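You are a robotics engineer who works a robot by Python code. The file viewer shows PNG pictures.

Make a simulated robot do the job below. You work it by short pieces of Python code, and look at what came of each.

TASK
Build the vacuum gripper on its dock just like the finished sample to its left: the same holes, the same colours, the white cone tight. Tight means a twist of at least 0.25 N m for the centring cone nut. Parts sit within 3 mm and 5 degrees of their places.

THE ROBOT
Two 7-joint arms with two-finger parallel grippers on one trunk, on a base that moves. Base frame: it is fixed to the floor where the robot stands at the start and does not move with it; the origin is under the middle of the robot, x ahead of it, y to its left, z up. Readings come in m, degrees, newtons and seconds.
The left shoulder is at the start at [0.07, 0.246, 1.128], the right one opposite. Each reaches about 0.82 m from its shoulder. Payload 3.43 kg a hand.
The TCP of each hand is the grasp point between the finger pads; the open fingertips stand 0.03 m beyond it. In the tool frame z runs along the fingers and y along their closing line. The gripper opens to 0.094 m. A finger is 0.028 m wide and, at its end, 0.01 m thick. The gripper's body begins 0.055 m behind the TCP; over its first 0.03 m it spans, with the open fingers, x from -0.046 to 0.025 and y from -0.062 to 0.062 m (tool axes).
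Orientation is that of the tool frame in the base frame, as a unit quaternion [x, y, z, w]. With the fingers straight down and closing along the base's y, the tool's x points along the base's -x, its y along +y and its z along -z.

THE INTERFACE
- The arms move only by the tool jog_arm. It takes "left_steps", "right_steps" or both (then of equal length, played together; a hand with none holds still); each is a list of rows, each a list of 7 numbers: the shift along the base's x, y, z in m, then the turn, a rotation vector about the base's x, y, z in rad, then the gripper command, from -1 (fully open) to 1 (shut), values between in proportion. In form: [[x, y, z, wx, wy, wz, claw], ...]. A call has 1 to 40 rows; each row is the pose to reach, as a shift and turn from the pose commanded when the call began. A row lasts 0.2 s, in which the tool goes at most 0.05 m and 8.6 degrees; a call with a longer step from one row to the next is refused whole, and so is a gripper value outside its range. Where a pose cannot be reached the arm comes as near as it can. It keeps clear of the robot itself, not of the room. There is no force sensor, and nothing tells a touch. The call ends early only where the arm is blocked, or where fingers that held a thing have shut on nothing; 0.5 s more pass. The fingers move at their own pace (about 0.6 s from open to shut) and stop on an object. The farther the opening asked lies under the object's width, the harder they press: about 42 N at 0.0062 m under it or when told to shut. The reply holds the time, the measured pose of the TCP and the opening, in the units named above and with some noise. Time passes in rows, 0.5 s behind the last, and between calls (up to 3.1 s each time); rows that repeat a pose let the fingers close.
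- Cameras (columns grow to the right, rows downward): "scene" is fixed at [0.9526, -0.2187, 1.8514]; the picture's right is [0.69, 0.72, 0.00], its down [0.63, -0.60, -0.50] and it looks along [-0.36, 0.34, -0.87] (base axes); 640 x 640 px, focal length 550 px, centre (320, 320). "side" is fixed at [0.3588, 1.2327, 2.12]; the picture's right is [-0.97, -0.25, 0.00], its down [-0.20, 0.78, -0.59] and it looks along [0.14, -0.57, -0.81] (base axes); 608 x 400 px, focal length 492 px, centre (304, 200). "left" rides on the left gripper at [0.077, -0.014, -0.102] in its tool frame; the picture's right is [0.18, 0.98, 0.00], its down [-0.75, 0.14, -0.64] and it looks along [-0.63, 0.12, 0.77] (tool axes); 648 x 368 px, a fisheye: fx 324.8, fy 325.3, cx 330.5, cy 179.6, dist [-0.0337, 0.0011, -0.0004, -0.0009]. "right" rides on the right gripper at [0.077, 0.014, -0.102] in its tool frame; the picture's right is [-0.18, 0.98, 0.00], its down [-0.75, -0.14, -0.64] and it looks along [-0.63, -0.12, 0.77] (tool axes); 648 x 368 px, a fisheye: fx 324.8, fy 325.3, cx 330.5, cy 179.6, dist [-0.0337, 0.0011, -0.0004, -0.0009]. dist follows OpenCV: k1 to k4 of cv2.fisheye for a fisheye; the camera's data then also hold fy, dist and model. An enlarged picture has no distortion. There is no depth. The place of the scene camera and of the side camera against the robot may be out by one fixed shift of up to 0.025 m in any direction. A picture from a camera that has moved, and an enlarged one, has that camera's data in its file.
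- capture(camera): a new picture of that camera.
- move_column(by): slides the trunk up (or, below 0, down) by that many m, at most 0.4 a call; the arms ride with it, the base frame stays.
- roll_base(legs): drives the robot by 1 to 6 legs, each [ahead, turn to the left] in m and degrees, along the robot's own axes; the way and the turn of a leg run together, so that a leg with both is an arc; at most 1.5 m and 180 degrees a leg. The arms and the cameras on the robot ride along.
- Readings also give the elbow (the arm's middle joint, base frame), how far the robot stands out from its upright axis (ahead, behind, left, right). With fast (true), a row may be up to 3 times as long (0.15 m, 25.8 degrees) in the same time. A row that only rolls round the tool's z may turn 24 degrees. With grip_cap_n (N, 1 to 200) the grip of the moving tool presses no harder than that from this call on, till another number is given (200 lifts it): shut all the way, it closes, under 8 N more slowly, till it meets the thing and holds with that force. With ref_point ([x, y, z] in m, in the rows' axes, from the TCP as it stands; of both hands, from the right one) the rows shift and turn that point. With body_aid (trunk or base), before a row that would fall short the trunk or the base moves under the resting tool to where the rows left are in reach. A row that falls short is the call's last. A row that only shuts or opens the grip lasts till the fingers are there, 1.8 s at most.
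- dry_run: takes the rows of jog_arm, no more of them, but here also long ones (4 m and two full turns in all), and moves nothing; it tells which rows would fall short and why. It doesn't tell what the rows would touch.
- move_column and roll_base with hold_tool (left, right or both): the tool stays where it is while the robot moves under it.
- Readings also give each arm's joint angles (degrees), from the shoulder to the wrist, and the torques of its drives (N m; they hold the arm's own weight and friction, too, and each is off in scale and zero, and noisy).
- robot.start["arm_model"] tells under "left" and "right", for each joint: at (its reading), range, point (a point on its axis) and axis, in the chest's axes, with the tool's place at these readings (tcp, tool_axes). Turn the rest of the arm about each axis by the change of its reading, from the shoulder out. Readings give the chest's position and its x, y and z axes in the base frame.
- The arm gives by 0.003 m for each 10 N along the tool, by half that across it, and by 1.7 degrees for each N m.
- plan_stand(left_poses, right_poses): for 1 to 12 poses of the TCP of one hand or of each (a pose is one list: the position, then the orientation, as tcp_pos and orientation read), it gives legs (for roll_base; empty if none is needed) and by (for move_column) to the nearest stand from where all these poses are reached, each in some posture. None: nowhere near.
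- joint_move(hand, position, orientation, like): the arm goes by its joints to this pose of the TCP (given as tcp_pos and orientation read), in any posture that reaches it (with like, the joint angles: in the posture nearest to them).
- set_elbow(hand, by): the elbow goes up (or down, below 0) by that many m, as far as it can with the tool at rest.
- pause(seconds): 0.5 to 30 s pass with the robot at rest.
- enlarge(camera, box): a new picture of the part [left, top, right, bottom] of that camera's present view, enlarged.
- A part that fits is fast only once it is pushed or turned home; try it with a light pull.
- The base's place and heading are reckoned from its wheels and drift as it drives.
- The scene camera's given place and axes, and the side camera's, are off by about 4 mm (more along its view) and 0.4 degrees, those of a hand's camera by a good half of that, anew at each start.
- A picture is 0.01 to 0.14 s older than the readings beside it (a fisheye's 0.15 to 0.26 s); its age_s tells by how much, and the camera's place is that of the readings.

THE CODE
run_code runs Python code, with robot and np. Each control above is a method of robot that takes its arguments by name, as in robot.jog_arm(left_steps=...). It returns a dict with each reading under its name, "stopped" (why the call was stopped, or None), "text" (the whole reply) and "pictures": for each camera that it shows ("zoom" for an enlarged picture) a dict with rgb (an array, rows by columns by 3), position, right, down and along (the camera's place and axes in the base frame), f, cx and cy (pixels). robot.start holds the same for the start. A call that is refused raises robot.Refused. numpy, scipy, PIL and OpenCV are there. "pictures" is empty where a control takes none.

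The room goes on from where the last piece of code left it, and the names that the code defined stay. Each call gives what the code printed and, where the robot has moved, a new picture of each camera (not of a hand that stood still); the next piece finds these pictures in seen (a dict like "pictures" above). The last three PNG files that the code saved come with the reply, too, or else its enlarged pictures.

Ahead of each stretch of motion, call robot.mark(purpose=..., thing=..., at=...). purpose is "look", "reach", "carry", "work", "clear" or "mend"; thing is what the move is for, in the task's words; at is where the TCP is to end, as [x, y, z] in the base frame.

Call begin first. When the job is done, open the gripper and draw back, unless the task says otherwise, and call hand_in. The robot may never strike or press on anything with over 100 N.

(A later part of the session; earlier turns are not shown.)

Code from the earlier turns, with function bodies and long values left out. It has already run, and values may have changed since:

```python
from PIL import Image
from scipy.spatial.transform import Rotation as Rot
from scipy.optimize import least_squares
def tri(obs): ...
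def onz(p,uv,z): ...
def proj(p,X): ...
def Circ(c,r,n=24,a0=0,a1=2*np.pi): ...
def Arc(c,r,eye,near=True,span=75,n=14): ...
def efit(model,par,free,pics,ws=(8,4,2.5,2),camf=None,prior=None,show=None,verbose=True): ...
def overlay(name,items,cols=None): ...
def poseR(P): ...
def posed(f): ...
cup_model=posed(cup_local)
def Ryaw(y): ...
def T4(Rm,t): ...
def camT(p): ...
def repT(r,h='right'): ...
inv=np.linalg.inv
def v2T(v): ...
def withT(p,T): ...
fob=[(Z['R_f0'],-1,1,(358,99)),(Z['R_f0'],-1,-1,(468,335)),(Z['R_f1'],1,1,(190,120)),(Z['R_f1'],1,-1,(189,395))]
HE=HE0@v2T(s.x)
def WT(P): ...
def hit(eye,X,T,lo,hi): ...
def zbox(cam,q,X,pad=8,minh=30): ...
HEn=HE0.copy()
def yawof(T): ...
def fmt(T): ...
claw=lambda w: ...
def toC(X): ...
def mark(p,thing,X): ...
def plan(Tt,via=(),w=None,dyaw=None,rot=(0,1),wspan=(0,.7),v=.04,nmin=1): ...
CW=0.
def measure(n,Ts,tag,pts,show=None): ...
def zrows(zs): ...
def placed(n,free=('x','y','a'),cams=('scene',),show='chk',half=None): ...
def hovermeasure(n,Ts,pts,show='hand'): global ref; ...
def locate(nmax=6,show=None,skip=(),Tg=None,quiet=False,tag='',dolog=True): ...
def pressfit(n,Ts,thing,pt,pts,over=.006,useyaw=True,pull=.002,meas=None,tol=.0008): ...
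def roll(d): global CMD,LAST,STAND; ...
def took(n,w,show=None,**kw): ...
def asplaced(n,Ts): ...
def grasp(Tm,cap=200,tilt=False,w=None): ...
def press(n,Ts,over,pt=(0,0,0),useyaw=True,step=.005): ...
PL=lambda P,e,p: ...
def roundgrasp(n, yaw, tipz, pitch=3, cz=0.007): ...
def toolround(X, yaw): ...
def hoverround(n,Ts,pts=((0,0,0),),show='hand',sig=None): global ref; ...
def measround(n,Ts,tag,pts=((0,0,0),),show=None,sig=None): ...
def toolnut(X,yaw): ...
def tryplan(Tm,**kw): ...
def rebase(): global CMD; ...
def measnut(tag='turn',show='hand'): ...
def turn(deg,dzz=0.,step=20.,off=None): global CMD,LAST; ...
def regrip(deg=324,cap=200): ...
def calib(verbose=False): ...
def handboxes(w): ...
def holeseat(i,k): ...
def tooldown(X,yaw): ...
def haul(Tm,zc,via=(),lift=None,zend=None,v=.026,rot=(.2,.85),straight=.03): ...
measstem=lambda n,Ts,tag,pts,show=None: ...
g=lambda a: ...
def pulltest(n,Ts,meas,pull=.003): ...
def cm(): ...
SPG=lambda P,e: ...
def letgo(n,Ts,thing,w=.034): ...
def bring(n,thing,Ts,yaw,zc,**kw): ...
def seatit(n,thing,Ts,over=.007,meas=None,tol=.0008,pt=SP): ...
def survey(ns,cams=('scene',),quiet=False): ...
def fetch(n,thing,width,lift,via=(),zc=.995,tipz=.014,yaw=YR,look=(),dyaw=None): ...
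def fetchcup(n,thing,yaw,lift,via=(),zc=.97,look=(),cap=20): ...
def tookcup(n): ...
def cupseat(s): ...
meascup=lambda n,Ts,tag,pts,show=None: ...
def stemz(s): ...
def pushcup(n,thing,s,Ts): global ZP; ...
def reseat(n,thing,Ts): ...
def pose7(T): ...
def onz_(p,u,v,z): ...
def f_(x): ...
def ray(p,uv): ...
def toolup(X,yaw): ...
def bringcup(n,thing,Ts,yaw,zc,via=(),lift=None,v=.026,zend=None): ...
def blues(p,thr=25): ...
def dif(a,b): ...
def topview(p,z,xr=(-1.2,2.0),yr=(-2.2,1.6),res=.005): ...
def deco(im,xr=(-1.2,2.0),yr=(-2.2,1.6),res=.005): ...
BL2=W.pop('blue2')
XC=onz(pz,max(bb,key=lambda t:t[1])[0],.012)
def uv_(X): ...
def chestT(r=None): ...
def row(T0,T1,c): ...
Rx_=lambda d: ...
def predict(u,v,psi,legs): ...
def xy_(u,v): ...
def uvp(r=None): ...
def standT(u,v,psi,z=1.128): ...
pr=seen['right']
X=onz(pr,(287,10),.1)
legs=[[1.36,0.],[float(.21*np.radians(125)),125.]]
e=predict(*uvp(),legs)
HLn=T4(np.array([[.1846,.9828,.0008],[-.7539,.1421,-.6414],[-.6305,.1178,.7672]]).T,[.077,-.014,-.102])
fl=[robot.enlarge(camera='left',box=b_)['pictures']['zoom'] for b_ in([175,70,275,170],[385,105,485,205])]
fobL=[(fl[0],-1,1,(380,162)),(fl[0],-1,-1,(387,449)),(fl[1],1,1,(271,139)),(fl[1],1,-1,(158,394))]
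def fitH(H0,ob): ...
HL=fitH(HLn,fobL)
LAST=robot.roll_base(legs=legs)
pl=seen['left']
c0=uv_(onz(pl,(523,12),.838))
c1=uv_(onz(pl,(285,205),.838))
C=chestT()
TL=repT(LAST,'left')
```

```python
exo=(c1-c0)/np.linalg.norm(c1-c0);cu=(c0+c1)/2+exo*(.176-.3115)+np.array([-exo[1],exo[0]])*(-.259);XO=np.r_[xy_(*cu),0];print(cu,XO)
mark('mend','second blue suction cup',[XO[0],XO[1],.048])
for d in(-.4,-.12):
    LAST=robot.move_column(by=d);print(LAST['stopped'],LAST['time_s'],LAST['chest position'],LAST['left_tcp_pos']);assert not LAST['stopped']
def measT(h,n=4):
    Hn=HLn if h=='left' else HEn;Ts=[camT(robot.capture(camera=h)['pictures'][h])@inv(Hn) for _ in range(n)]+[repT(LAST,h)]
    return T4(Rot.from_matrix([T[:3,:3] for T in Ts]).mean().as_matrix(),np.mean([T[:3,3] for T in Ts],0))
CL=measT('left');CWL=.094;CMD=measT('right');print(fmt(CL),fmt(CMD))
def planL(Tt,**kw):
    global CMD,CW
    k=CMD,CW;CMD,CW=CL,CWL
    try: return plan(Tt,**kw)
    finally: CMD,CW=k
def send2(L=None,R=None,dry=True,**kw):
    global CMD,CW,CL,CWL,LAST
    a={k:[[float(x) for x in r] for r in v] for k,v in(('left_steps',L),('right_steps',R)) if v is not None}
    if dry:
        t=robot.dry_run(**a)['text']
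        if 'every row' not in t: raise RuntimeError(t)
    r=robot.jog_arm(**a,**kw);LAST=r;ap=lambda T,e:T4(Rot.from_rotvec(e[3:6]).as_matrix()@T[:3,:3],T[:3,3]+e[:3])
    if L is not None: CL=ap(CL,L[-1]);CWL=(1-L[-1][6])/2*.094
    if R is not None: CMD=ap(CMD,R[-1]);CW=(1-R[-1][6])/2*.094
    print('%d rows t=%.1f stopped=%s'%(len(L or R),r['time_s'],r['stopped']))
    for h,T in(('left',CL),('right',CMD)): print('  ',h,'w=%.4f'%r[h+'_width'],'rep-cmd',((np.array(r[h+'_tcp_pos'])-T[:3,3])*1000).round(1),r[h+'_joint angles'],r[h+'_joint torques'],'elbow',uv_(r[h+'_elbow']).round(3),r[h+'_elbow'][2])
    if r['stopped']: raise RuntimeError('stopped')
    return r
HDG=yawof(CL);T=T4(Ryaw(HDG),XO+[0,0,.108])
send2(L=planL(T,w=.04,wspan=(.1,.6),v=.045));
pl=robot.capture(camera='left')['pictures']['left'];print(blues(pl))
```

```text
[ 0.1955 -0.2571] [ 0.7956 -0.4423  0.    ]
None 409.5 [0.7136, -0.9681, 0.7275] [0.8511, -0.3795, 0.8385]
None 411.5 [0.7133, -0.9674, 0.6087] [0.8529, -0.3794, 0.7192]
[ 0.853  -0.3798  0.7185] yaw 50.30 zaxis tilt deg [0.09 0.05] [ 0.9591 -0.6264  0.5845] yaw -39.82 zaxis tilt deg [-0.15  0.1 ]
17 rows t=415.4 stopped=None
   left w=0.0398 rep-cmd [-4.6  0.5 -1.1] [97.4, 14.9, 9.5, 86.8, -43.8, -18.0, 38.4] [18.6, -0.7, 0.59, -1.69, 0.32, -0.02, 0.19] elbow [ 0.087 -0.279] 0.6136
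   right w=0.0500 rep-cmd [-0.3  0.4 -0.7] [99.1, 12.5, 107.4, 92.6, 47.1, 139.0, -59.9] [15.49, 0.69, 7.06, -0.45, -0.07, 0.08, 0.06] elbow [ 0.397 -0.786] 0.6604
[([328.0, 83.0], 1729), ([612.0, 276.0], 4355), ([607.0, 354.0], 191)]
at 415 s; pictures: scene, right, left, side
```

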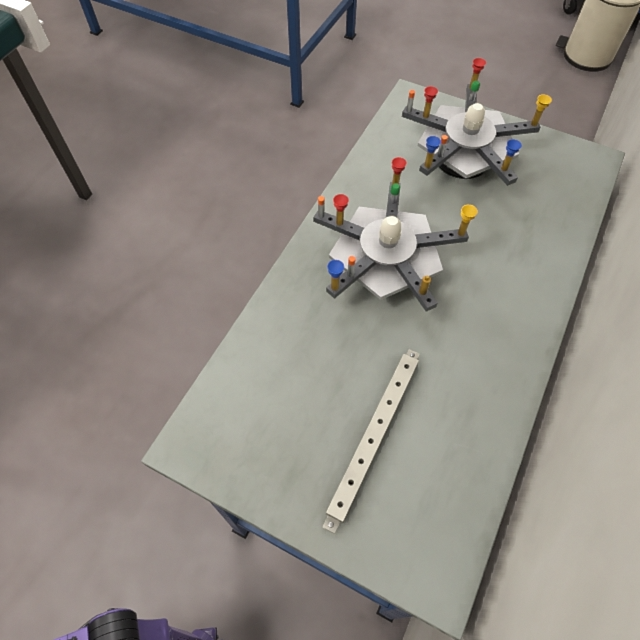

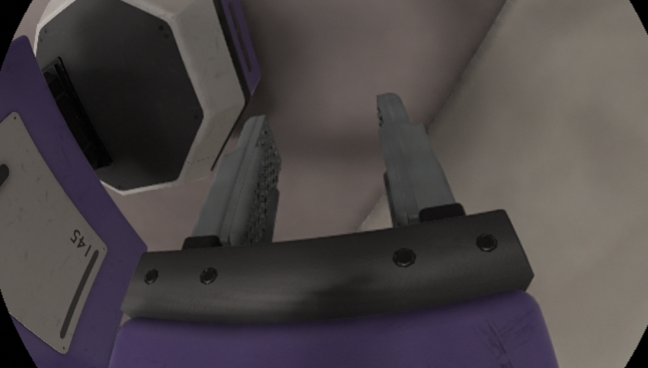

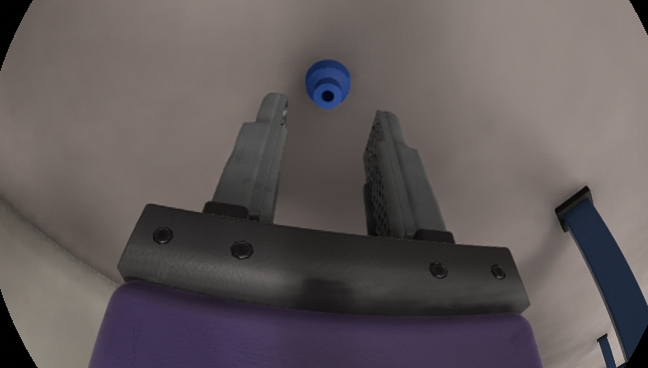

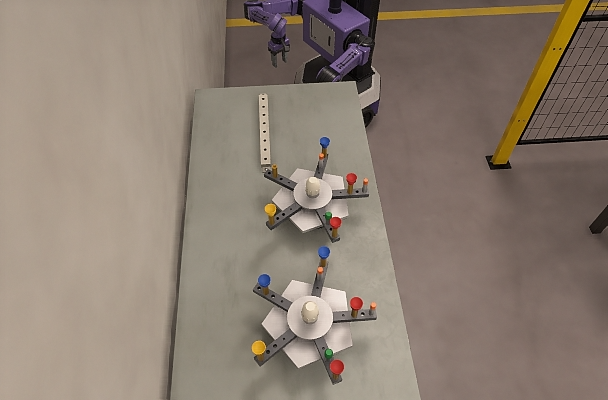

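```python
def upside_local(P,e):
    return np.concatenate([Circ((0,0,.026),.009,40),Arc((0,0,0),.016,e,True,70,24),Arc((0,0,.026-.0139),.0143,e,True,85,24)])
upside=posed(upside_local)
def floorcup(X0=None,show='a1'):
    TL=measT('left',8);Tc=TL@HL;raw=withT(robot.capture(camera='left')['pictures']['left'],Tc)
    if X0 is None: X0=onz(raw,(327.5,96),.026)*[1,1,0]
    P=dict(x=X0[0],y=X0[1],z=X0[2],a=0.,rx=0.,ry=0.)
    p=withT(zbox('left',raw,upside(P,Tc[:3,3])[:,0],pad=12),Tc);p['rgb']=g(p['rgb'])
    r=efit(upside,P,['x','y','z'],[p],ws=(14,8,4,2.5),show=show)
    print('tcp',fmt(TL),'cup in tool mm',((inv(TL)@[r['x'],r['y'],r['z']+.026,1])[:3]*1000).round(2));return TL,np.array([r['x'],r['y'],r['z']])
TL,XF=floorcup();print(fmt(CL))
```

```text
{'x': 0.79772, 'y': -0.43355, 'z': -0.00363} med 0.30 inl 64/75
tcp [ 0.793  -0.4423  0.1075] yaw 50.56 zaxis tilt deg [-0.27  0.13] cup in tool mm [-9.9   1.49 85.13]
[ 0.7956 -0.4423  0.108 ] yaw 50.30 zaxis tilt deg [0. 0.]
at 415 s; pictures: a1.png
```

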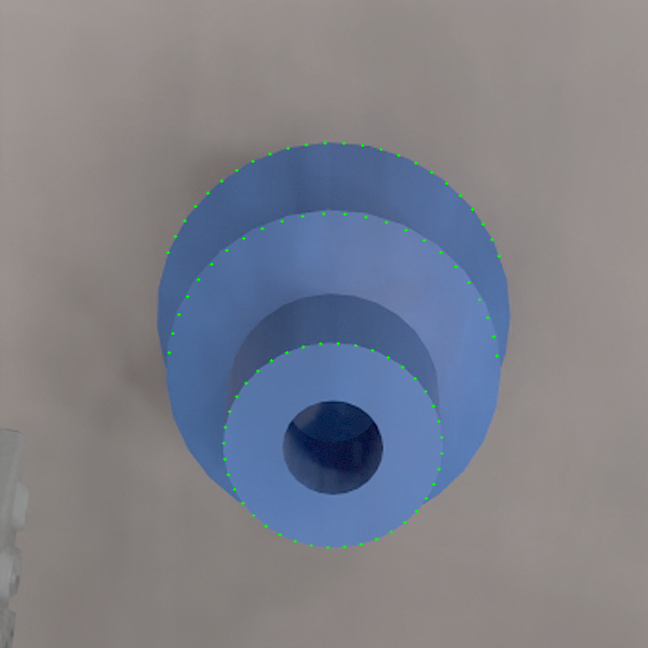

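```python
def upside_local(P,e):
    return np.concatenate([Circ((0,0,.026),P['rn'],40),Arc((0,0,0),P['R'],e,True,70,24),Arc((0,0,.026-P['hb']),P['Rb'],e,True,85,24),Arc((0,0,.026-P['hn']),P['rn'],e,True,60,16),Circ((0,0,.026),P['rh'],20)])
upside=posed(upside_local)
Tc=TL@HL;raw=withT(robot.capture(camera='left')['pictures']['left'],Tc);X0=onz(raw,(327.5,96),.026)
UP=dict(x=X0[0],y=X0[1],z=0.,a=0.,rx=0.,ry=0.,rn=.0089,R=.016,Rb=.0143,hb=.0139,hn=.01,rh=.004)
p=withT(zbox('left',raw,upside(UP,Tc[:3,3])[:,0],pad=12),Tc);p['rgb']=g(p['rgb'])
UP=efit(upside,UP,['x','y','rn','R','Rb','hn','rh','hb'],[p],ws=(14,8,4,2.5),show='a1')
T=CL.copy();T[:3,3]+=np.array([UP['x'],UP['y'],.026-.008+.03])-TL[:3,3];print(fmt(T))
send2(L=planL(T,via=[T[:3,3]+[0,0,.04]],w=.034,v=.03))
TL=measT('left',8);Tc=TL@HL;raw=withT(robot.capture(camera='left')['pictures']['left'],Tc)
p2=withT(zbox('left',raw,upside(UP,Tc[:3,3])[:,0],pad=25),Tc);p2['rgb']=g(p2['rgb'])
r=efit(upside,UP,['x','y','z'],[p2],ws=(14,8,4,2.5),show='a2');print(fmt(TL),'neck top in tool mm',((inv(TL)@[r['x'],r['y'],r['z']+.026,1])[:3]*1000).round(2))
print('two-view',tri([(p,proj(p,np.array([UP['x'],UP['y'],.026]))[0]),(p2,proj(p2,np.array([r['x'],r['y'],r['z']+.026]))[0])]))
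```

```text
{'x': 0.79688, 'y': -0.43504, 'rn': 0.00883, 'R': 0.01554, 'Rb': 0.01421, 'hn': 0.00983, 'rh': 0.00404, 'hb': 0.01383} med 0.19 inl 121/124
[ 0.7995 -0.435   0.0485] yaw 50.30 zaxis tilt deg [0. 0.]
5 rows t=416.8 stopped=None
   left w=0.0340 rep-cmd [-2.1  0.2 -0.4] [84.2, 15.1, 14.5, 71.7, -41.4, -21.2, 34.3] [19.07, -0.25, 1.03, -1.79, 0.26, -0.04, 0.21] elbow [ 0.079 -0.279] 0.5484
   right w=0.0500 rep-cmd [-0.3  0.4 -0.8] [99.1, 12.5, 107.4, 92.6, 47.1, 139.0, -59.9] [15.52, 0.68, 7.06, -0.53, -0.07, 0.11, 0.06] elbow [ 0.397 -0.786] 0.6604
{'x': 0.79727, 'y': -0.4351, 'z': -0.00206} med 0.19 inl 117/118
[ 0.8002 -0.4348  0.0491] yaw 50.44 zaxis tilt deg [-0.3  -0.03] neck top in tool mm [ 2.01  1.97 25.12]
two-view (array([ 0.799 , -0.4314,  0.0172]), array([0.1309, 0.1309]))
at 417 s; pictures: scene, left, side, a1.png, a2.png
```

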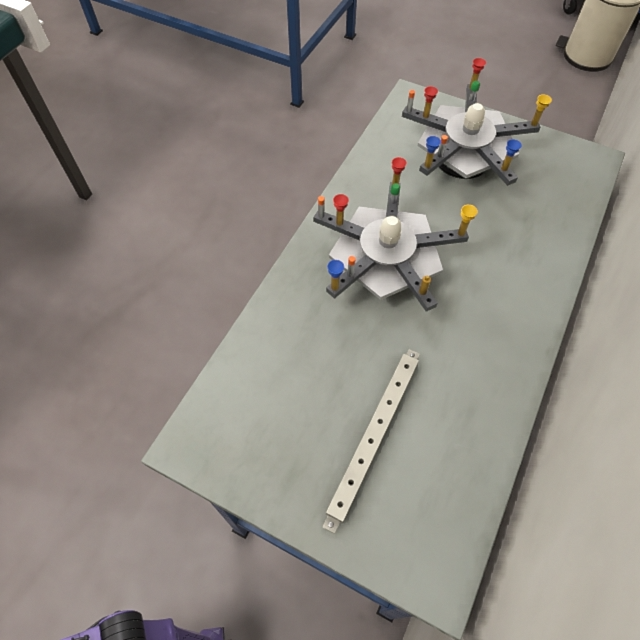

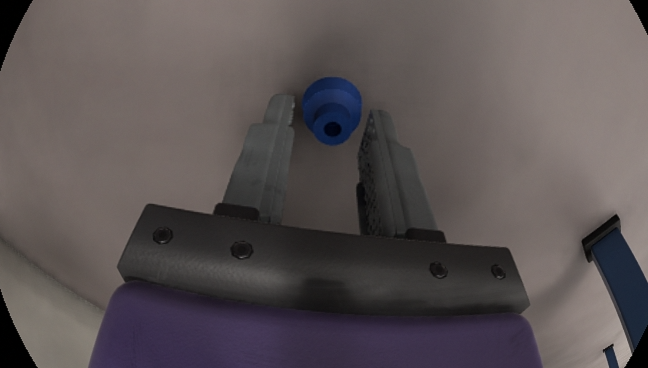

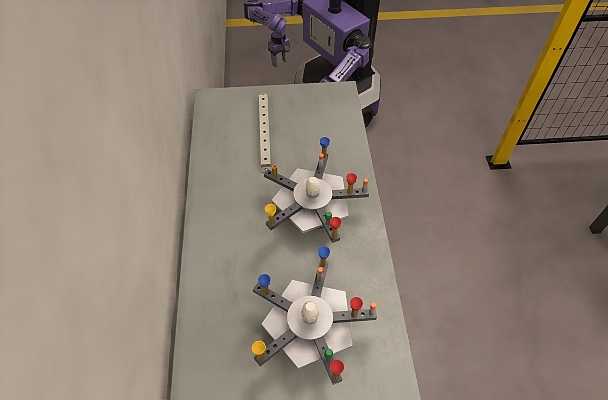

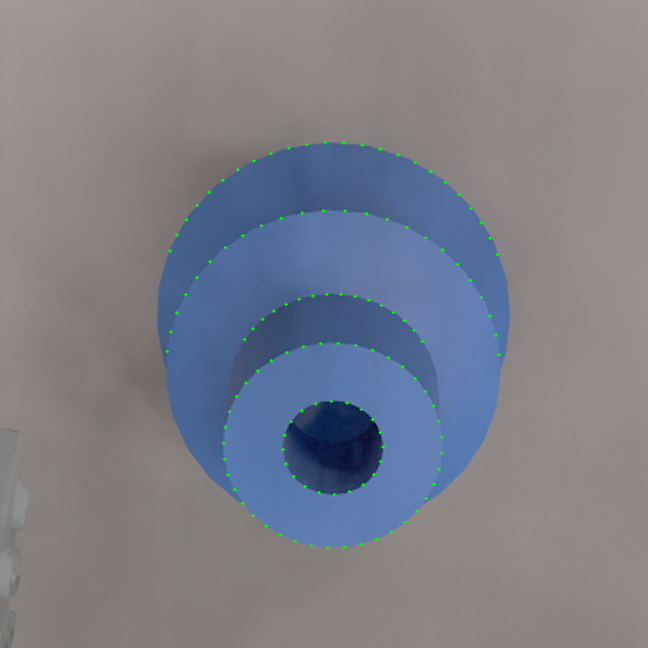

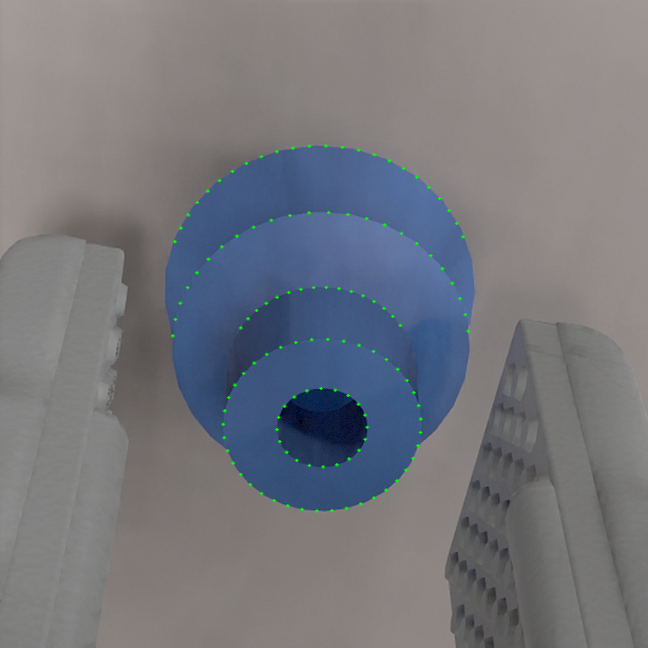

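```python
def upside_local(P,e):
    h=P['h'];return np.concatenate([Circ((0,0,h),P['rn'],60),Arc((0,0,0),P['R'],e,True,100,60),Arc((0,0,h-P['hb']),P['Rb'],e,True,115,60),Arc((0,0,h-P['hn']),P['rn'],e,True,60,16),Circ((0,0,h),P['rh'],20)])
upside=posed(upside_local)
for q_ in(p,p2):
    U=dict(UP,h=.026,R=.01585);r=efit(upside,U,['x','y','z','rn','h','Rb','hn','rh','hb'],[q_],ws=(14,8,4,2.5),show='a1')
    Tt=camT(q_)@inv(HL);print(fmt(Tt),'neck top in tool',((inv(Tt)@[r['x'],r['y'],r['z']+r['h'],1])[:3]*1000).round(2),'rim',((inv(Tt)@[r['x'],r['y'],r['z'],1])[:3]*1000).round(2))
UP2=r
print('finger corners',proj(p2,(TL@np.array([[.0135,-.017,.03,1],[.0135,.017,.03,1],[-.0135,.017,.03,1]]).T).T[:,:3]))
print([np.round(camT(robot.capture(camera='left')['pictures']['left'])[:3,3],4) for _ in range(4)])
```

```text
{'x': 0.79739, 'y': -0.43411, 'z': -0.00211, 'rn': 0.00894, 'h': 0.02584, 'Rb': 0.0144, 'hn': 0.00994, 'rh': 0.00409, 'hb': 0.01396} med 0.21 inl 214/216
[ 0.793  -0.4423  0.1075] yaw 50.56 zaxis tilt deg [-0.27  0.13] neck top in tool [-9.26  1.39 83.78] rim [ -9.29   1.26 109.62]
{'x': 0.79769, 'y': -0.43431, 'z': -0.00345, 'rn': 0.00893, 'h': 0.0259, 'Rb': 0.01438, 'hn': 0.00996, 'rh': 0.00409, 'hb': 0.01397} med 0.18 inl 203/205
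[ 0.8002 -0.4348  0.0491] yaw 50.44 zaxis tilt deg [-0.3  -0.03] neck top in tool [ 1.13  2.14 26.61] rim [ 1.03  2.05 52.51]
finger corners [[130.3754 249.427 ]
 [513.5931 316.1173]
 [441.5584 560.6852]]
[array([ 0.7628, -0.503 ,  0.1514]), array([ 0.7628, -0.503 ,  0.1514]), array([ 0.7628, -0.503 ,  0.1514]), array([ 0.7628, -0.503 ,  0.1514])]
at 417 s; pictures: a1.png
```

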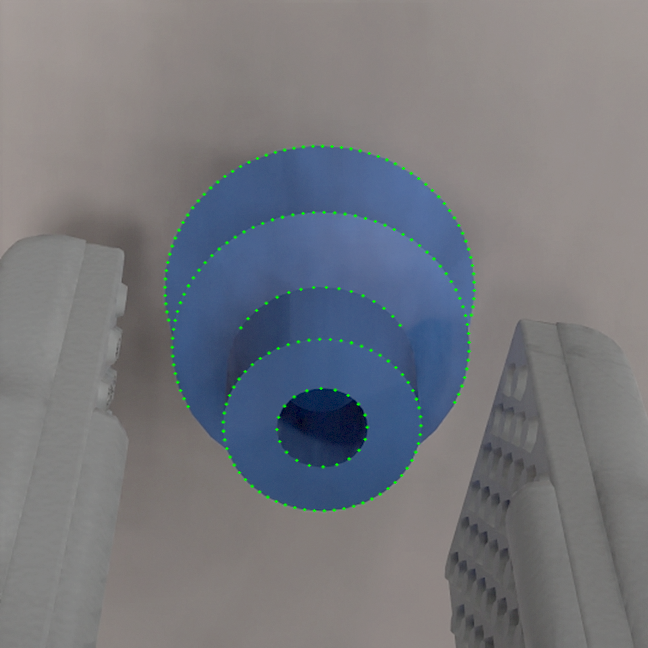

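```python
ob=[(a,sy,sx,uv,.0939) for a,sy,sx,uv in fobL]+[(p2,-1,1,(123,249),.034),(p2,1,1,(521,319),.034),(p2,1,-1,(445,573),.034)]
f=lambda x:np.concatenate([(proj(withT(a,HLn@v2T(x[:6])),np.array([sx*x[6],sy*(w/2+x[7]),.03]))[0]-uv)/1.5 for a,sy,sx,uv,w in ob]+[x[:3]/.002,x[3:6]/.003,[(x[6]-.014)/.001]])
s=least_squares(f,np.r_[np.zeros(6),.014,0],x_scale=1e-3,loss='soft_l1');print(s.x,s.fun[:14].round(1));HL=HLn@v2T(s.x[:6]);print(HL)
def lcup(show='a1',free=('x','y','z')):
    global UP2
    Tc=CL@HL;raw=withT(robot.capture(camera='left')['pictures']['left'],Tc)
    q=withT(zbox('left',raw,upside(UP2,Tc[:3,3])[:,0],pad=25),Tc);q['rgb']=g(q['rgb'])
    UP2=efit(upside,UP2,list(free),[q],ws=(20,12,6,3,2.5),show=show);X=(inv(CL)@WT(UP2)@[0,0,UP2['h'],1])[:3];print('neck top in tool',(X*1000).round(2));return X
XN=lcup()
```

```text
[ 0.0008  0.0002 -0.0019  0.      0.0005 -0.0006  0.0138  0.0009] [-0.1  0.7 -0.3  0.1  0.3  0.2 -0.6  1.6  0.3 -0.3 -0.6 -0.7  1.4 -6.6]
[[ 0.1854 -0.7538 -0.6304  0.0782]
 [ 0.9827  0.1427  0.1183 -0.0134]
 [ 0.0008 -0.6414  0.7672 -0.1036]
 [ 0.      0.      0.      1.    ]]
{'x': 0.79642, 'y': -0.43579, 'z': -0.00176} med 0.37 inl 192/203
neck top in tool [ 2.54  1.87 24.35]
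at 417 s; pictures: a1.png
```

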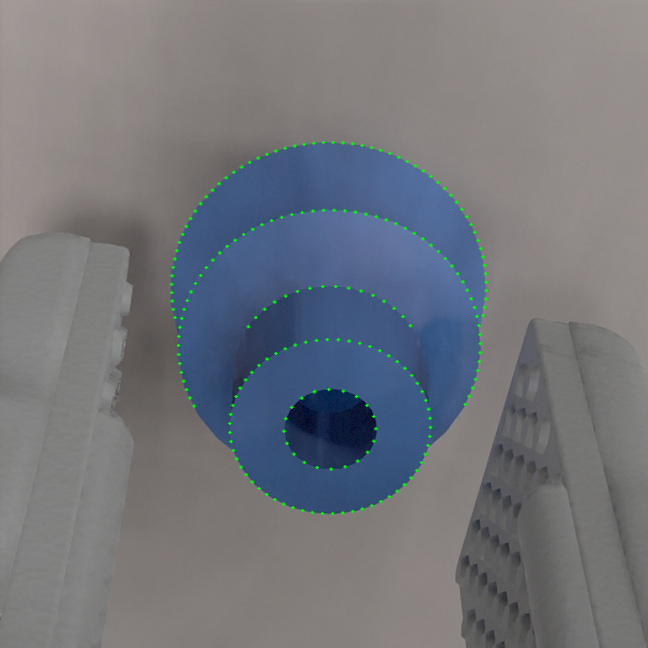

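```python
d=CL[:3,:3]@[.0025,.0019,.0022]
send2(L=[[*d,0,0,0,claw(CWL)],[*d,0,0,0,1]],grip_cap_n=12)
XN=lcup(free=('x','y','z','rx','ry'));RELL=inv(CL)@WT(UP2)
C=chestT();HP=(C@[.44,.07,0,1])[:3];HP[2]=.30
Lh=T4(C[:3,:3]@Rx_(-90)@Ryaw(0),HP);Lh[:3,3]-=Lh[:3,:3]@XN
Rh=T4(C[:3,:3]@Rx_(90)@Ryaw(-90),HP)@T4(np.eye(3),[0,0,-.040]);Rp=Rh@T4(np.eye(3),[0,0,-.035])
def path(T0,T1,n,via=(),rot=(0,1),w=(0,0),wspan=(0,1)):
    P=np.array([T0[:3,3],*via,T1[:3,3]])
    for _ in range(4 if len(P)>2 else 0):
        Q=np.stack([.75*P[:-1]+.25*P[1:],.25*P[:-1]+.75*P[1:]],1).reshape(-1,3);P=np.vstack([P[0],Q[1:-1],P[-1]])
    L=np.r_[0,np.cumsum(np.linalg.norm(np.diff(P,axis=0),axis=1)+1e-9)];k=np.arange(n)
    sp=np.minimum(np.minimum(1,.25+.25*k),np.interp(n-1-k,[0,1,2,3],[.12,.4,.75,1]));U=np.cumsum(sp)/sp.sum();rv=Rot.from_matrix(T1[:3,:3]@T0[:3,:3].T).as_rotvec()
    return [[*[np.interp(u*L[-1],L,P[:,j])-T0[j,3] for j in range(3)],*(rv*np.clip((u-rot[0])/(rot[1]-rot[0]),0,1)),claw(np.interp(u,wspan,w))] for u in U]
rl=path(CL,Lh,21,via=[CL[:3,3]+[0,0,.2]],rot=(.2,1));rr=path(CMD,Rp,21,rot=(0,.85),w=(.05,.05))
fl_=lambda R:[[float(a) for a in r] for r in R]
print(robot.dry_run(left_steps=fl_(rl+[rl[-1]]),right_steps=fl_(rr+[row(CMD,Rh,claw(.05))]))['text'])
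print((inv(C)@CMD)[:3,3],(inv(C)@Rp)[:3,3],(inv(C)@Lh)[:3,3])
```

```text
2 rows t=418.5 stopped=None
   left w=0.0162 rep-cmd [-0.5  1.1  0.5] [84.0, 15.2, 14.3, 71.7, -41.6, -20.6, 34.1] [18.25, 0.72, 1.37, -2.27, 0.38, -0.07, 0.14] elbow [ 0.077 -0.278] 0.548
   right w=0.0500 rep-cmd [-0.4  0.2 -0.7] [99.1, 12.5, 107.4, 92.6, 47.1, 139.0, -59.9] [15.46, 1.04, 7.11, -0.35, -0.06, 0.09, 0.07] elbow [ 0.397 -0.786] 0.6604
{'x': 0.7967, 'y': -0.43565, 'z': 0.00109, 'rx': -0.0008, 'ry': -0.00335} med 0.25 inl 127/140
neck top in tool [-0.21 -0.07 19.31]
every row is in reach
[ 0.4195  0.0287 -0.0238] [ 0.44   -0.005  -0.3083] [ 0.4398  0.0893 -0.3084]
at 419 s; pictures: scene, left, side, a1.png
```

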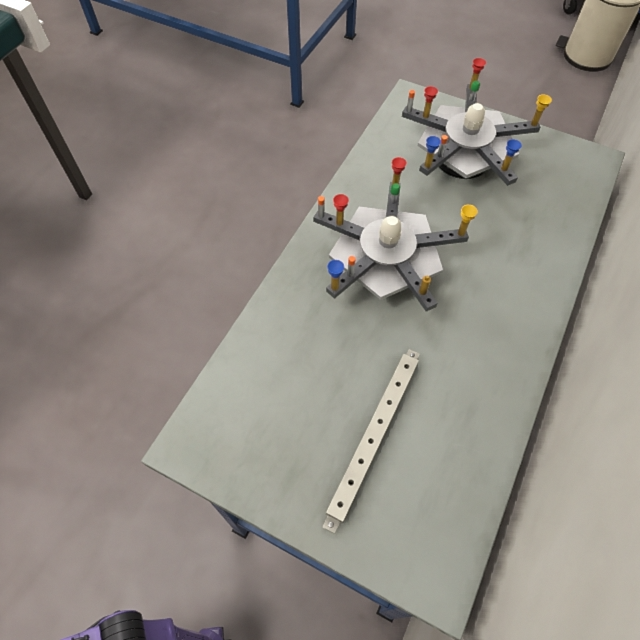

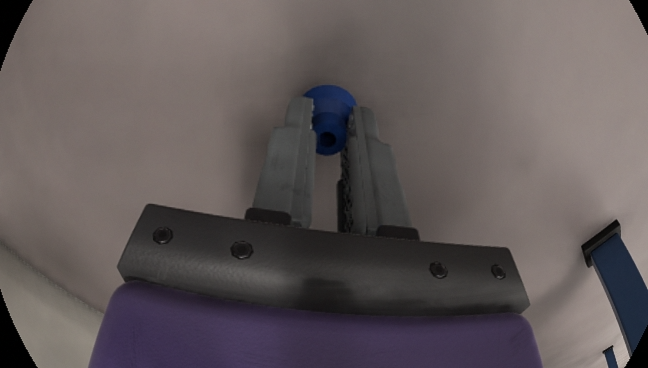

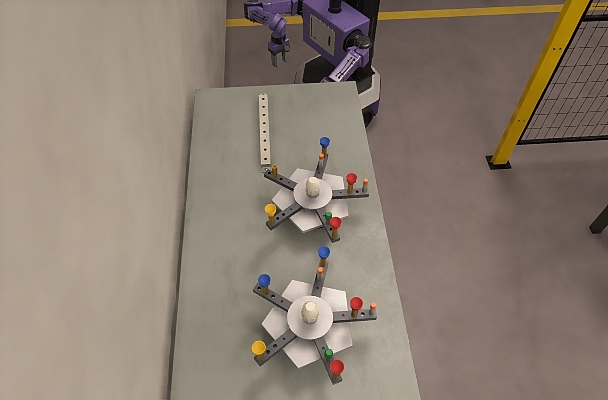

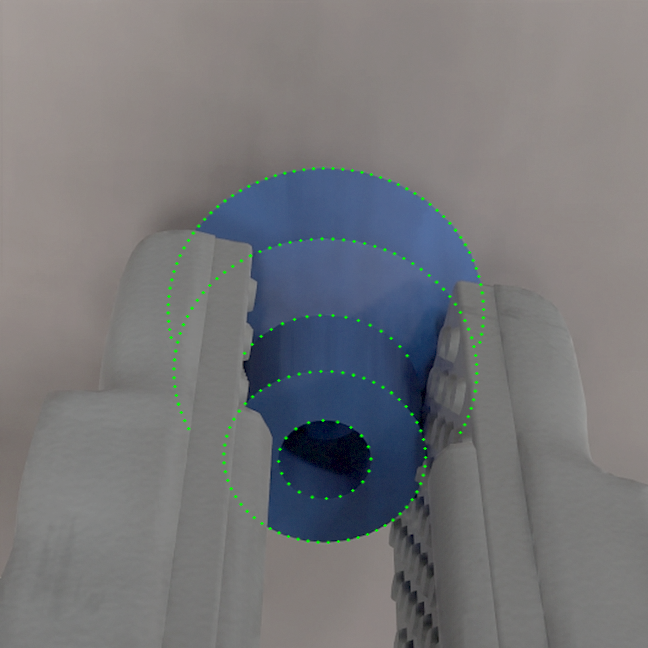

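```python
mark('mend','second blue suction cup',Lh[:3,3])
send2(L=rl,R=rr)
Xc=(CL@[0,0,.04,1])[:3];pr=robot.capture(camera='right')['pictures']['right'];pl=robot.capture(camera='left')['pictures']['left']
a=robot.enlarge(camera='right',box=[250,30,410,190])['pictures']['zoom'];b_=robot.enlarge(camera='left',box=[250,30,410,190])['pictures']['zoom']
Image.fromarray(np.hstack([g(a['rgb']),g(b_['rgb'])])).save('a1.png')
```

```text
21 rows t=423.2 stopped=None
   left w=0.0162 rep-cmd [-1.4  1.4 -1.5] [62.5, 52.2, 73.6, 90.5, 29.2, -62.5, -31.0] [15.28, 1.95, 7.25, 2.41, 0.83, -0.59, 0.31] elbow [-0.083 -0.211] 0.5088
   right w=0.0500 rep-cmd [-0.8  0.2 -2.8] [21.9, 34.4, 128.9, 89.7, 122.2, 58.6, -119.2] [11.62, 1.0, 4.7, 6.08, 0.65, 0.54, 0.07] elbow [ 0.303 -0.965] 0.3829
at 423 s; pictures: scene, right, left, side, a1.png
```

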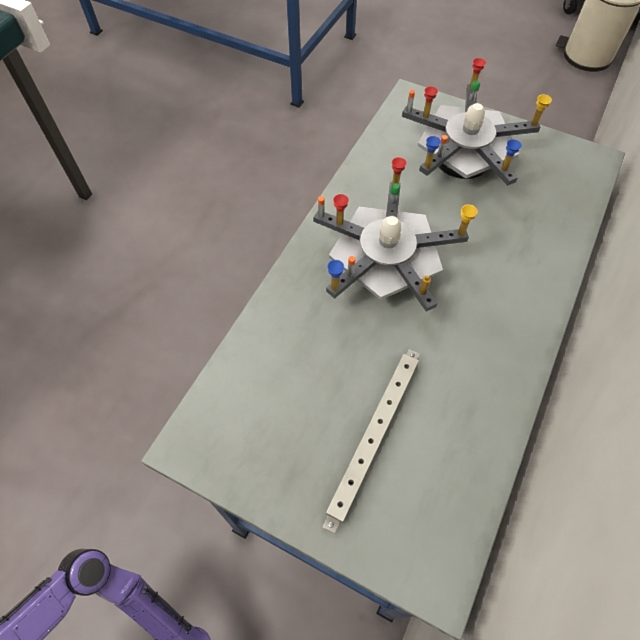

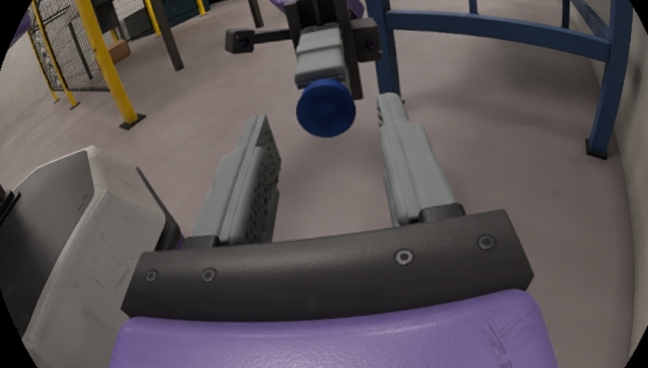

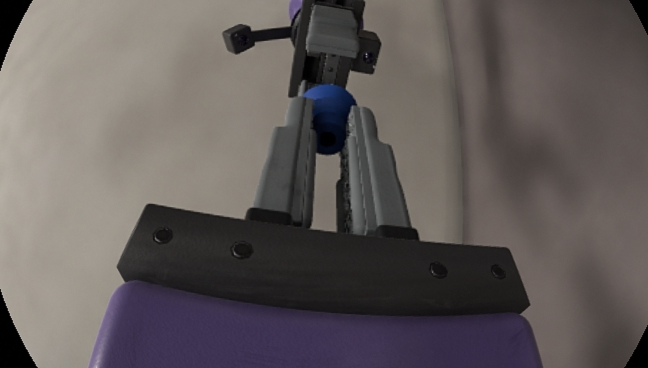

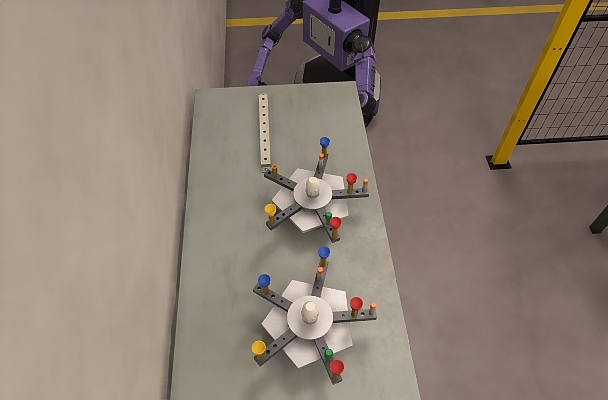

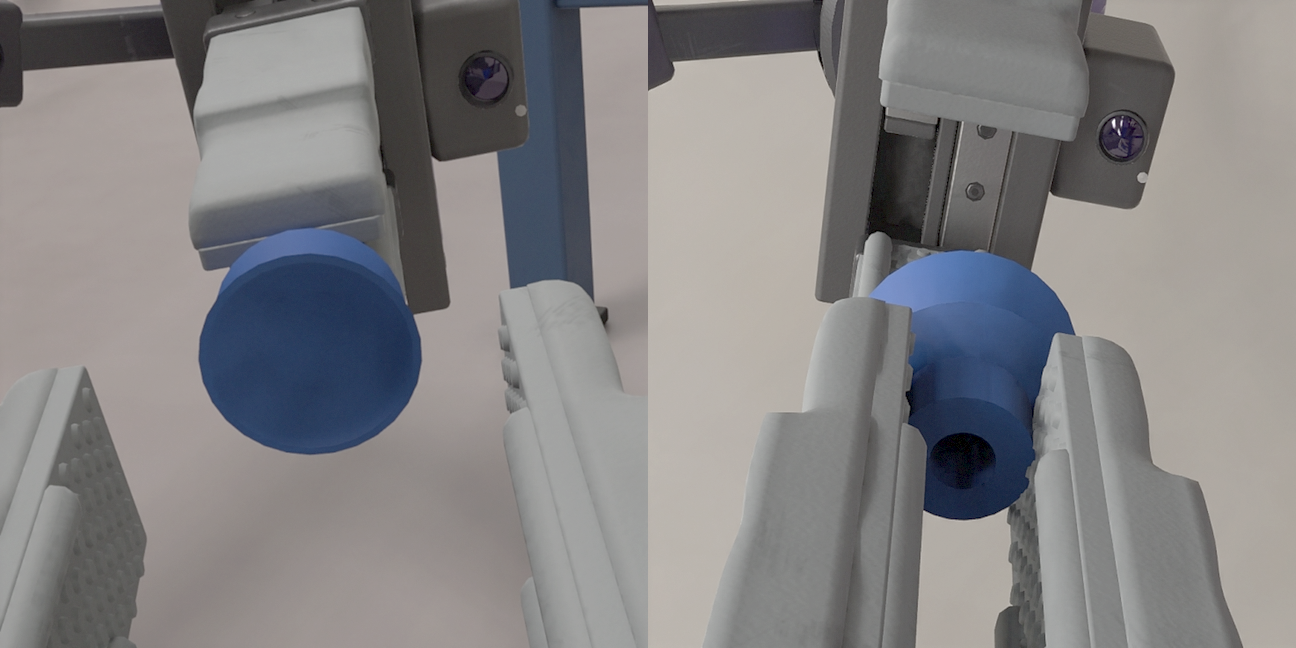

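```python
TV=T4(Ryaw(0),np.zeros(3))
def rcup(P,free=('x','y','z'),show='a1',sig=None,vis=True):
    Tc=TV@HE;raw=withT(robot.capture(camera='right')['pictures']['right'],Tc);E=cup_model(P,Tc[:3,3])
    v=np.ones(len(E),bool)
    for lo,hi in handboxes(LAST['right_width']): v&=~hit(Tc[:3,3],E[:,0],TV,lo,hi)
    q=withT(zbox('right',raw,E[v,0],pad=20),Tc);q['rgb']=g(q['rgb']);Lc=(E[v]-[P['x'],P['y'],P['z']])@poseR(P)
    m=lambda P,e,p:Lc@poseR(P).T+[P['x'],P['y'],P['z']]
    r=efit(m,P,list(free),[q],ws=(14,8,4,2.5,2),show=show,prior={k:(P[k],s_) for k,s_ in (sig or {}).items()} or None)
    rel=inv(TV)@WT(r);print('cup base in right tool mm',(rel[:3,3]*1000).round(2),'axis',np.degrees(rel[:2,2]).round(2));return {k:v_ for k,v_ in r.items() if k[0]!='_'},rel
X0=onz(withT(a,TV@HE),(310,353),-.075+.026)
PC=dict(BL2,x=X0[0],y=X0[1],z=-.075,rx=0.,ry=0.,a=0.,R=.01585,Rb=.01438)
PC,rel=rcup(PC);_=rcup(PC,free=('x','y','z','rx','ry'),show='a2')
print('by readings',((inv(measT('right'))@measT('left')@np.r_[XN,1])[:3]*1000).round(2), np.degrees((inv(measT('right'))@measT('left'))[:2,2]))
# left fingertip inner corners in the right camera
q=withT(a,HE)
from scipy.optimize import brentq
def at(uv,z): o,d=ray(q,uv);return o+d*(z-o[2])/d[2]
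for z in(.062,.064,.066,.068): A_,B_=at((199,251),z),at((384,216),z);print(z,(A_*1000).round(1),(B_*1000).round(1),np.linalg.norm(A_-B_))
```

```text
{'x': 0.00164, 'y': -0.00053, 'z': -0.07743} med 0.32 inl 66/67
cup base in right tool mm [-1.64 -0.53 77.43] axis [0. 0.]
{'x': 0.00166, 'y': -0.00065, 'z': -0.07744, 'rx': -0.0054, 'ry': -0.00045} med 0.25 inl 66/66
cup base in right tool mm [-1.66 -0.65 77.44] axis [0.03 0.31]
by readings [ 1.07 -0.83 75.8 ] [0.0551 0.0639]
0.062 [ 12.8 -13.9  62. ] [12.9 12.9 62. ] 0.02679649298315371
0.064 [ 12.  -14.3  64. ] [12.1 12.8 64. ] 0.027127189489819924
0.066 [ 11.2 -14.7  66. ] [11.3 12.8 66. ] 0.02745788599648613
0.068 [ 10.4 -15.   68. ] [10.5 12.7 68. ] 0.027788582503152345
at 423 s; pictures: a1.png, a2.png
```

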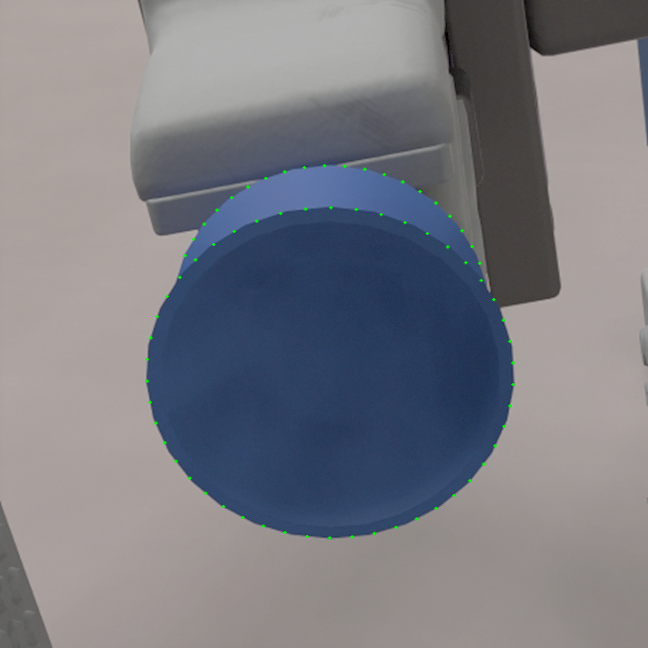

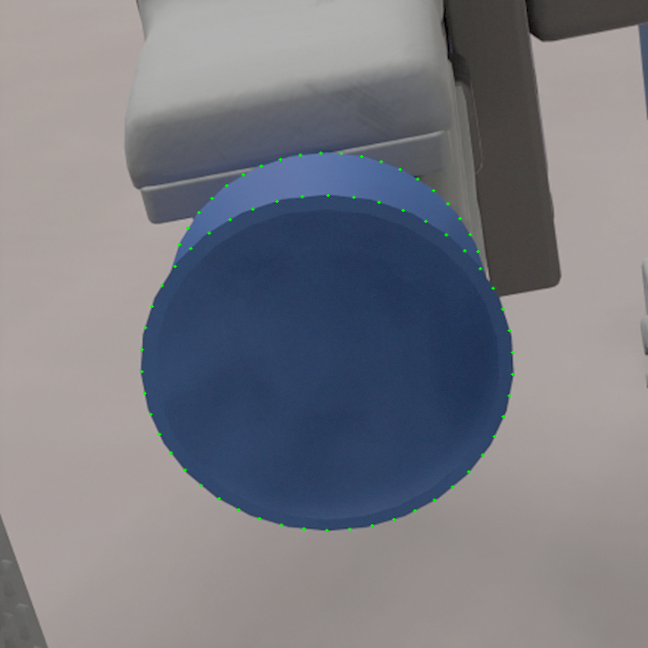

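```python
T=CMD@T4(np.eye(3),[rel[0,3],rel[1,3],rel[2,3]-.0418]);mark('mend','second blue suction cup',T[:3,3])
send2(R=path(CMD,T,4,w=(.05,.042)))
PC,rel=rcup(dict(PC,x=0.,y=0.,z=-.0418),sig=dict(z=.001))
assert np.hypot(rel[0,3],rel[1,3])<.003 and abs(rel[2,3]-.0418)<.002
d=CMD[:3,:3]@[rel[0,3],rel[1,3],0]
send2(R=([[*d,0,0,0,claw(CW)]] if np.linalg.norm(d)>.0005 else [])+[[*d,0,0,0,1]],grip_cap_n=12)
PC,rel=rcup(dict(PC,x=0.,y=0.),free=('x','y','z','rx','ry'),sig=dict(z=.0005,rx=.03,ry=.03),show='a2')
```

```text
4 rows t=424.3 stopped=None
   left w=0.0162 rep-cmd [-1.4  1.3 -1.4] [62.5, 52.2, 73.6, 90.5, 29.3, -62.6, -31.0] [15.86, 2.61, 7.37, 2.86, 0.82, -0.52, 0.22] elbow [-0.083 -0.211] 0.5088
   right w=0.0419 rep-cmd [ 2.5 -0.1 -0.8] [23.2, 29.9, 126.9, 88.0, 120.7, 55.5, -117.2] [12.04, -0.03, 4.5, 6.23, 0.62, 0.42, 0.09] elbow [ 0.302 -0.946] 0.3737
{'x': 0.00176, 'y': -0.00089, 'z': -0.04798} med 0.44 inl 20/28
cup base in right tool mm [-1.76 -0.89 47.98] axis [0. 0.]
Traceback (most recent call last):
  File "code136", line 4, in <module>
    assert np.hypot(rel[0,3],rel[1,3])<.003 and abs(rel[2,3]-.0418)<.002
           ^^^^^^^^^^^^^^^^^^^^^^^^^^^^^^^^^^^^^^^^^^^^^^^^^^^^^^^^^^^^^
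AssertionError
at 424 s; pictures: scene, right, side, a1.png
```

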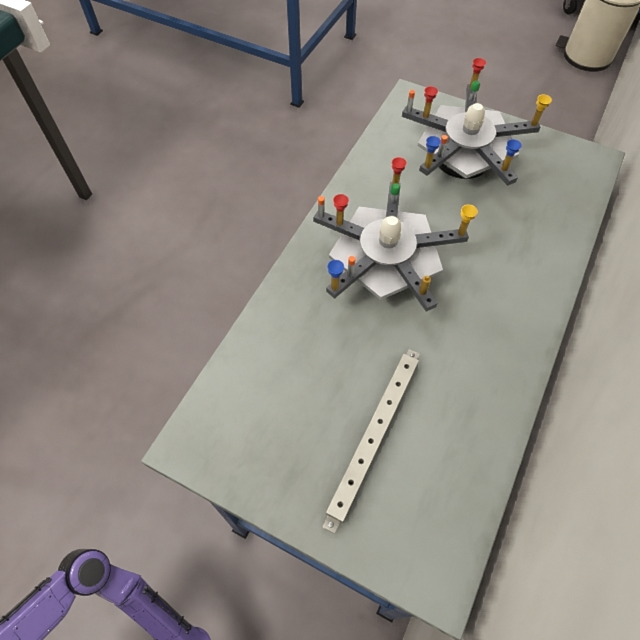

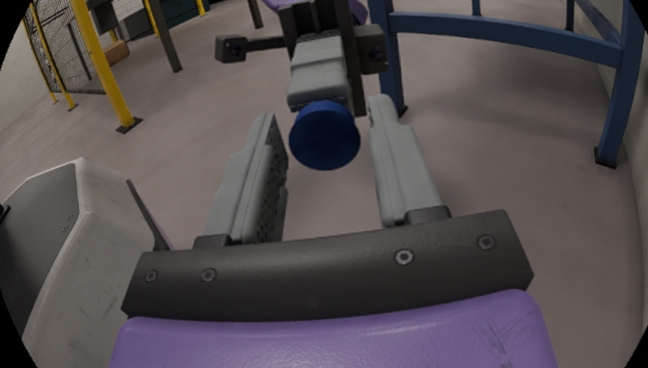

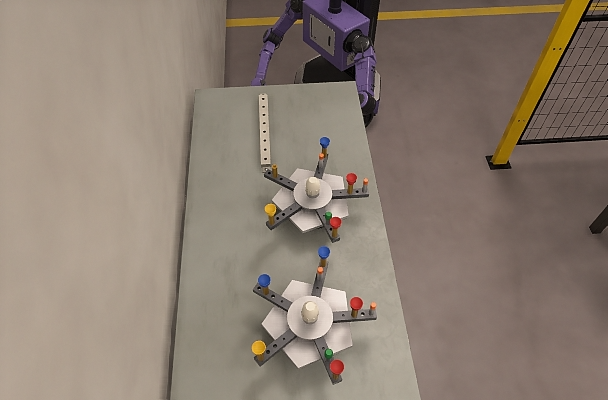

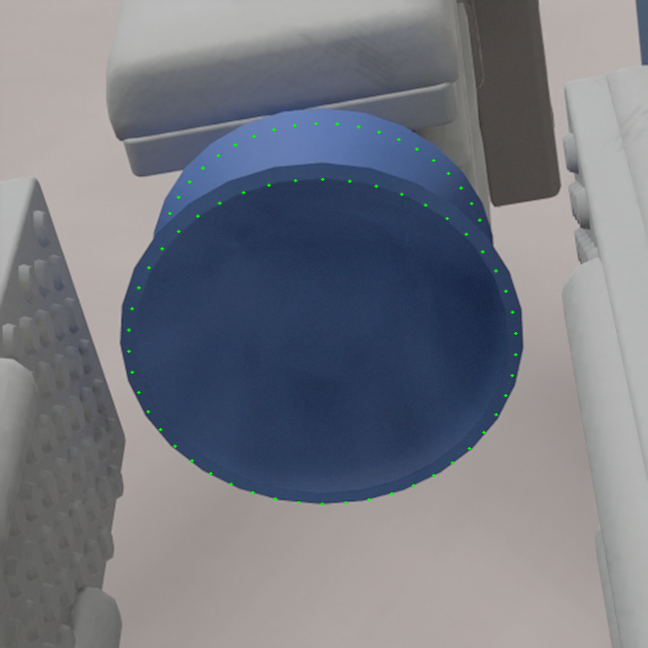

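```python
PC,rel=rcup(dict(PC,x=-.0025,y=0.,z=-.0425),sig=dict(z=.001))
```

```text
{'x': -0.00154, 'y': -0.00024, 'z': -0.04391} med 0.42 inl 51/67
cup base in right tool mm [ 1.54 -0.24 43.91] axis [0. 0.]
at 424 s; pictures: a1.png
```

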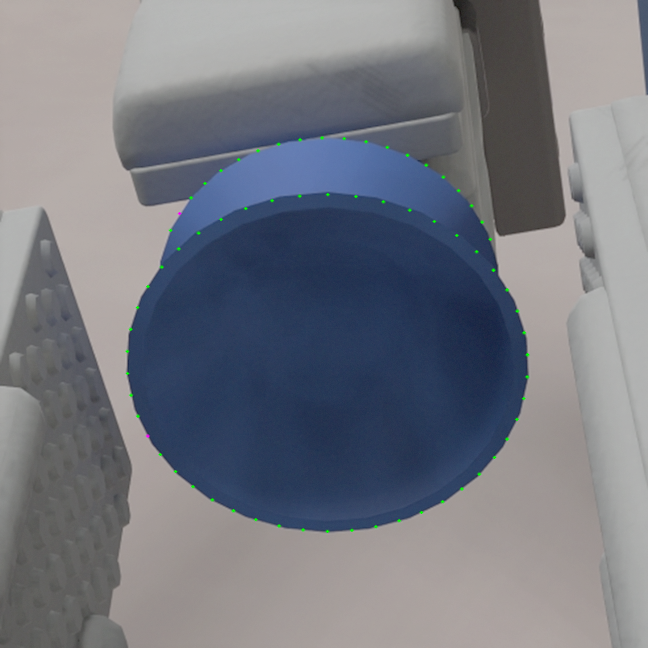

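```python
d=CMD[:3,:3]@[.0013,-.0002,.003]
send2(R=[[*d,0,0,0,claw(CW)],[*d,0,0,0,1]],grip_cap_n=12)
PC,rel=rcup(dict(PC,x=-.0003,y=0.,z=-.041),free=('x','y','z','rx','ry'),sig=dict(z=.0003,rx=.03,ry=.03),show='a2')
b_=robot.enlarge(camera='left',box=[250,30,410,190])['pictures']['zoom'];Image.fromarray(g(b_['rgb'])).save('a1.png')
```

```text
2 rows t=425.6 stopped=None
   left w=0.0162 rep-cmd [-1.3  1.1 -1.5] [62.5, 52.1, 73.6, 90.5, 29.3, -62.5, -31.0] [15.83, 2.58, 7.27, 2.93, 0.81, -0.67, 0.19] elbow [-0.083 -0.211] 0.5088
   right w=0.0305 rep-cmd [-0.6  1.  -1.8] [23.3, 29.7, 126.7, 88.2, 120.5, 55.0, -116.6] [11.7, -0.06, 4.57, 6.19, 0.61, 0.46, 0.06] elbow [ 0.302 -0.944] 0.3745
{'x': 0.0007, 'y': -0.00083, 'z': -0.04143, 'rx': -0.01576, 'ry': 0.01738} med 0.44 inl 28/38
cup base in right tool mm [-0.7  -0.83 41.43] axis [-1.   0.9]
at 426 s; pictures: scene, right, side, a2.png, a1.png
```

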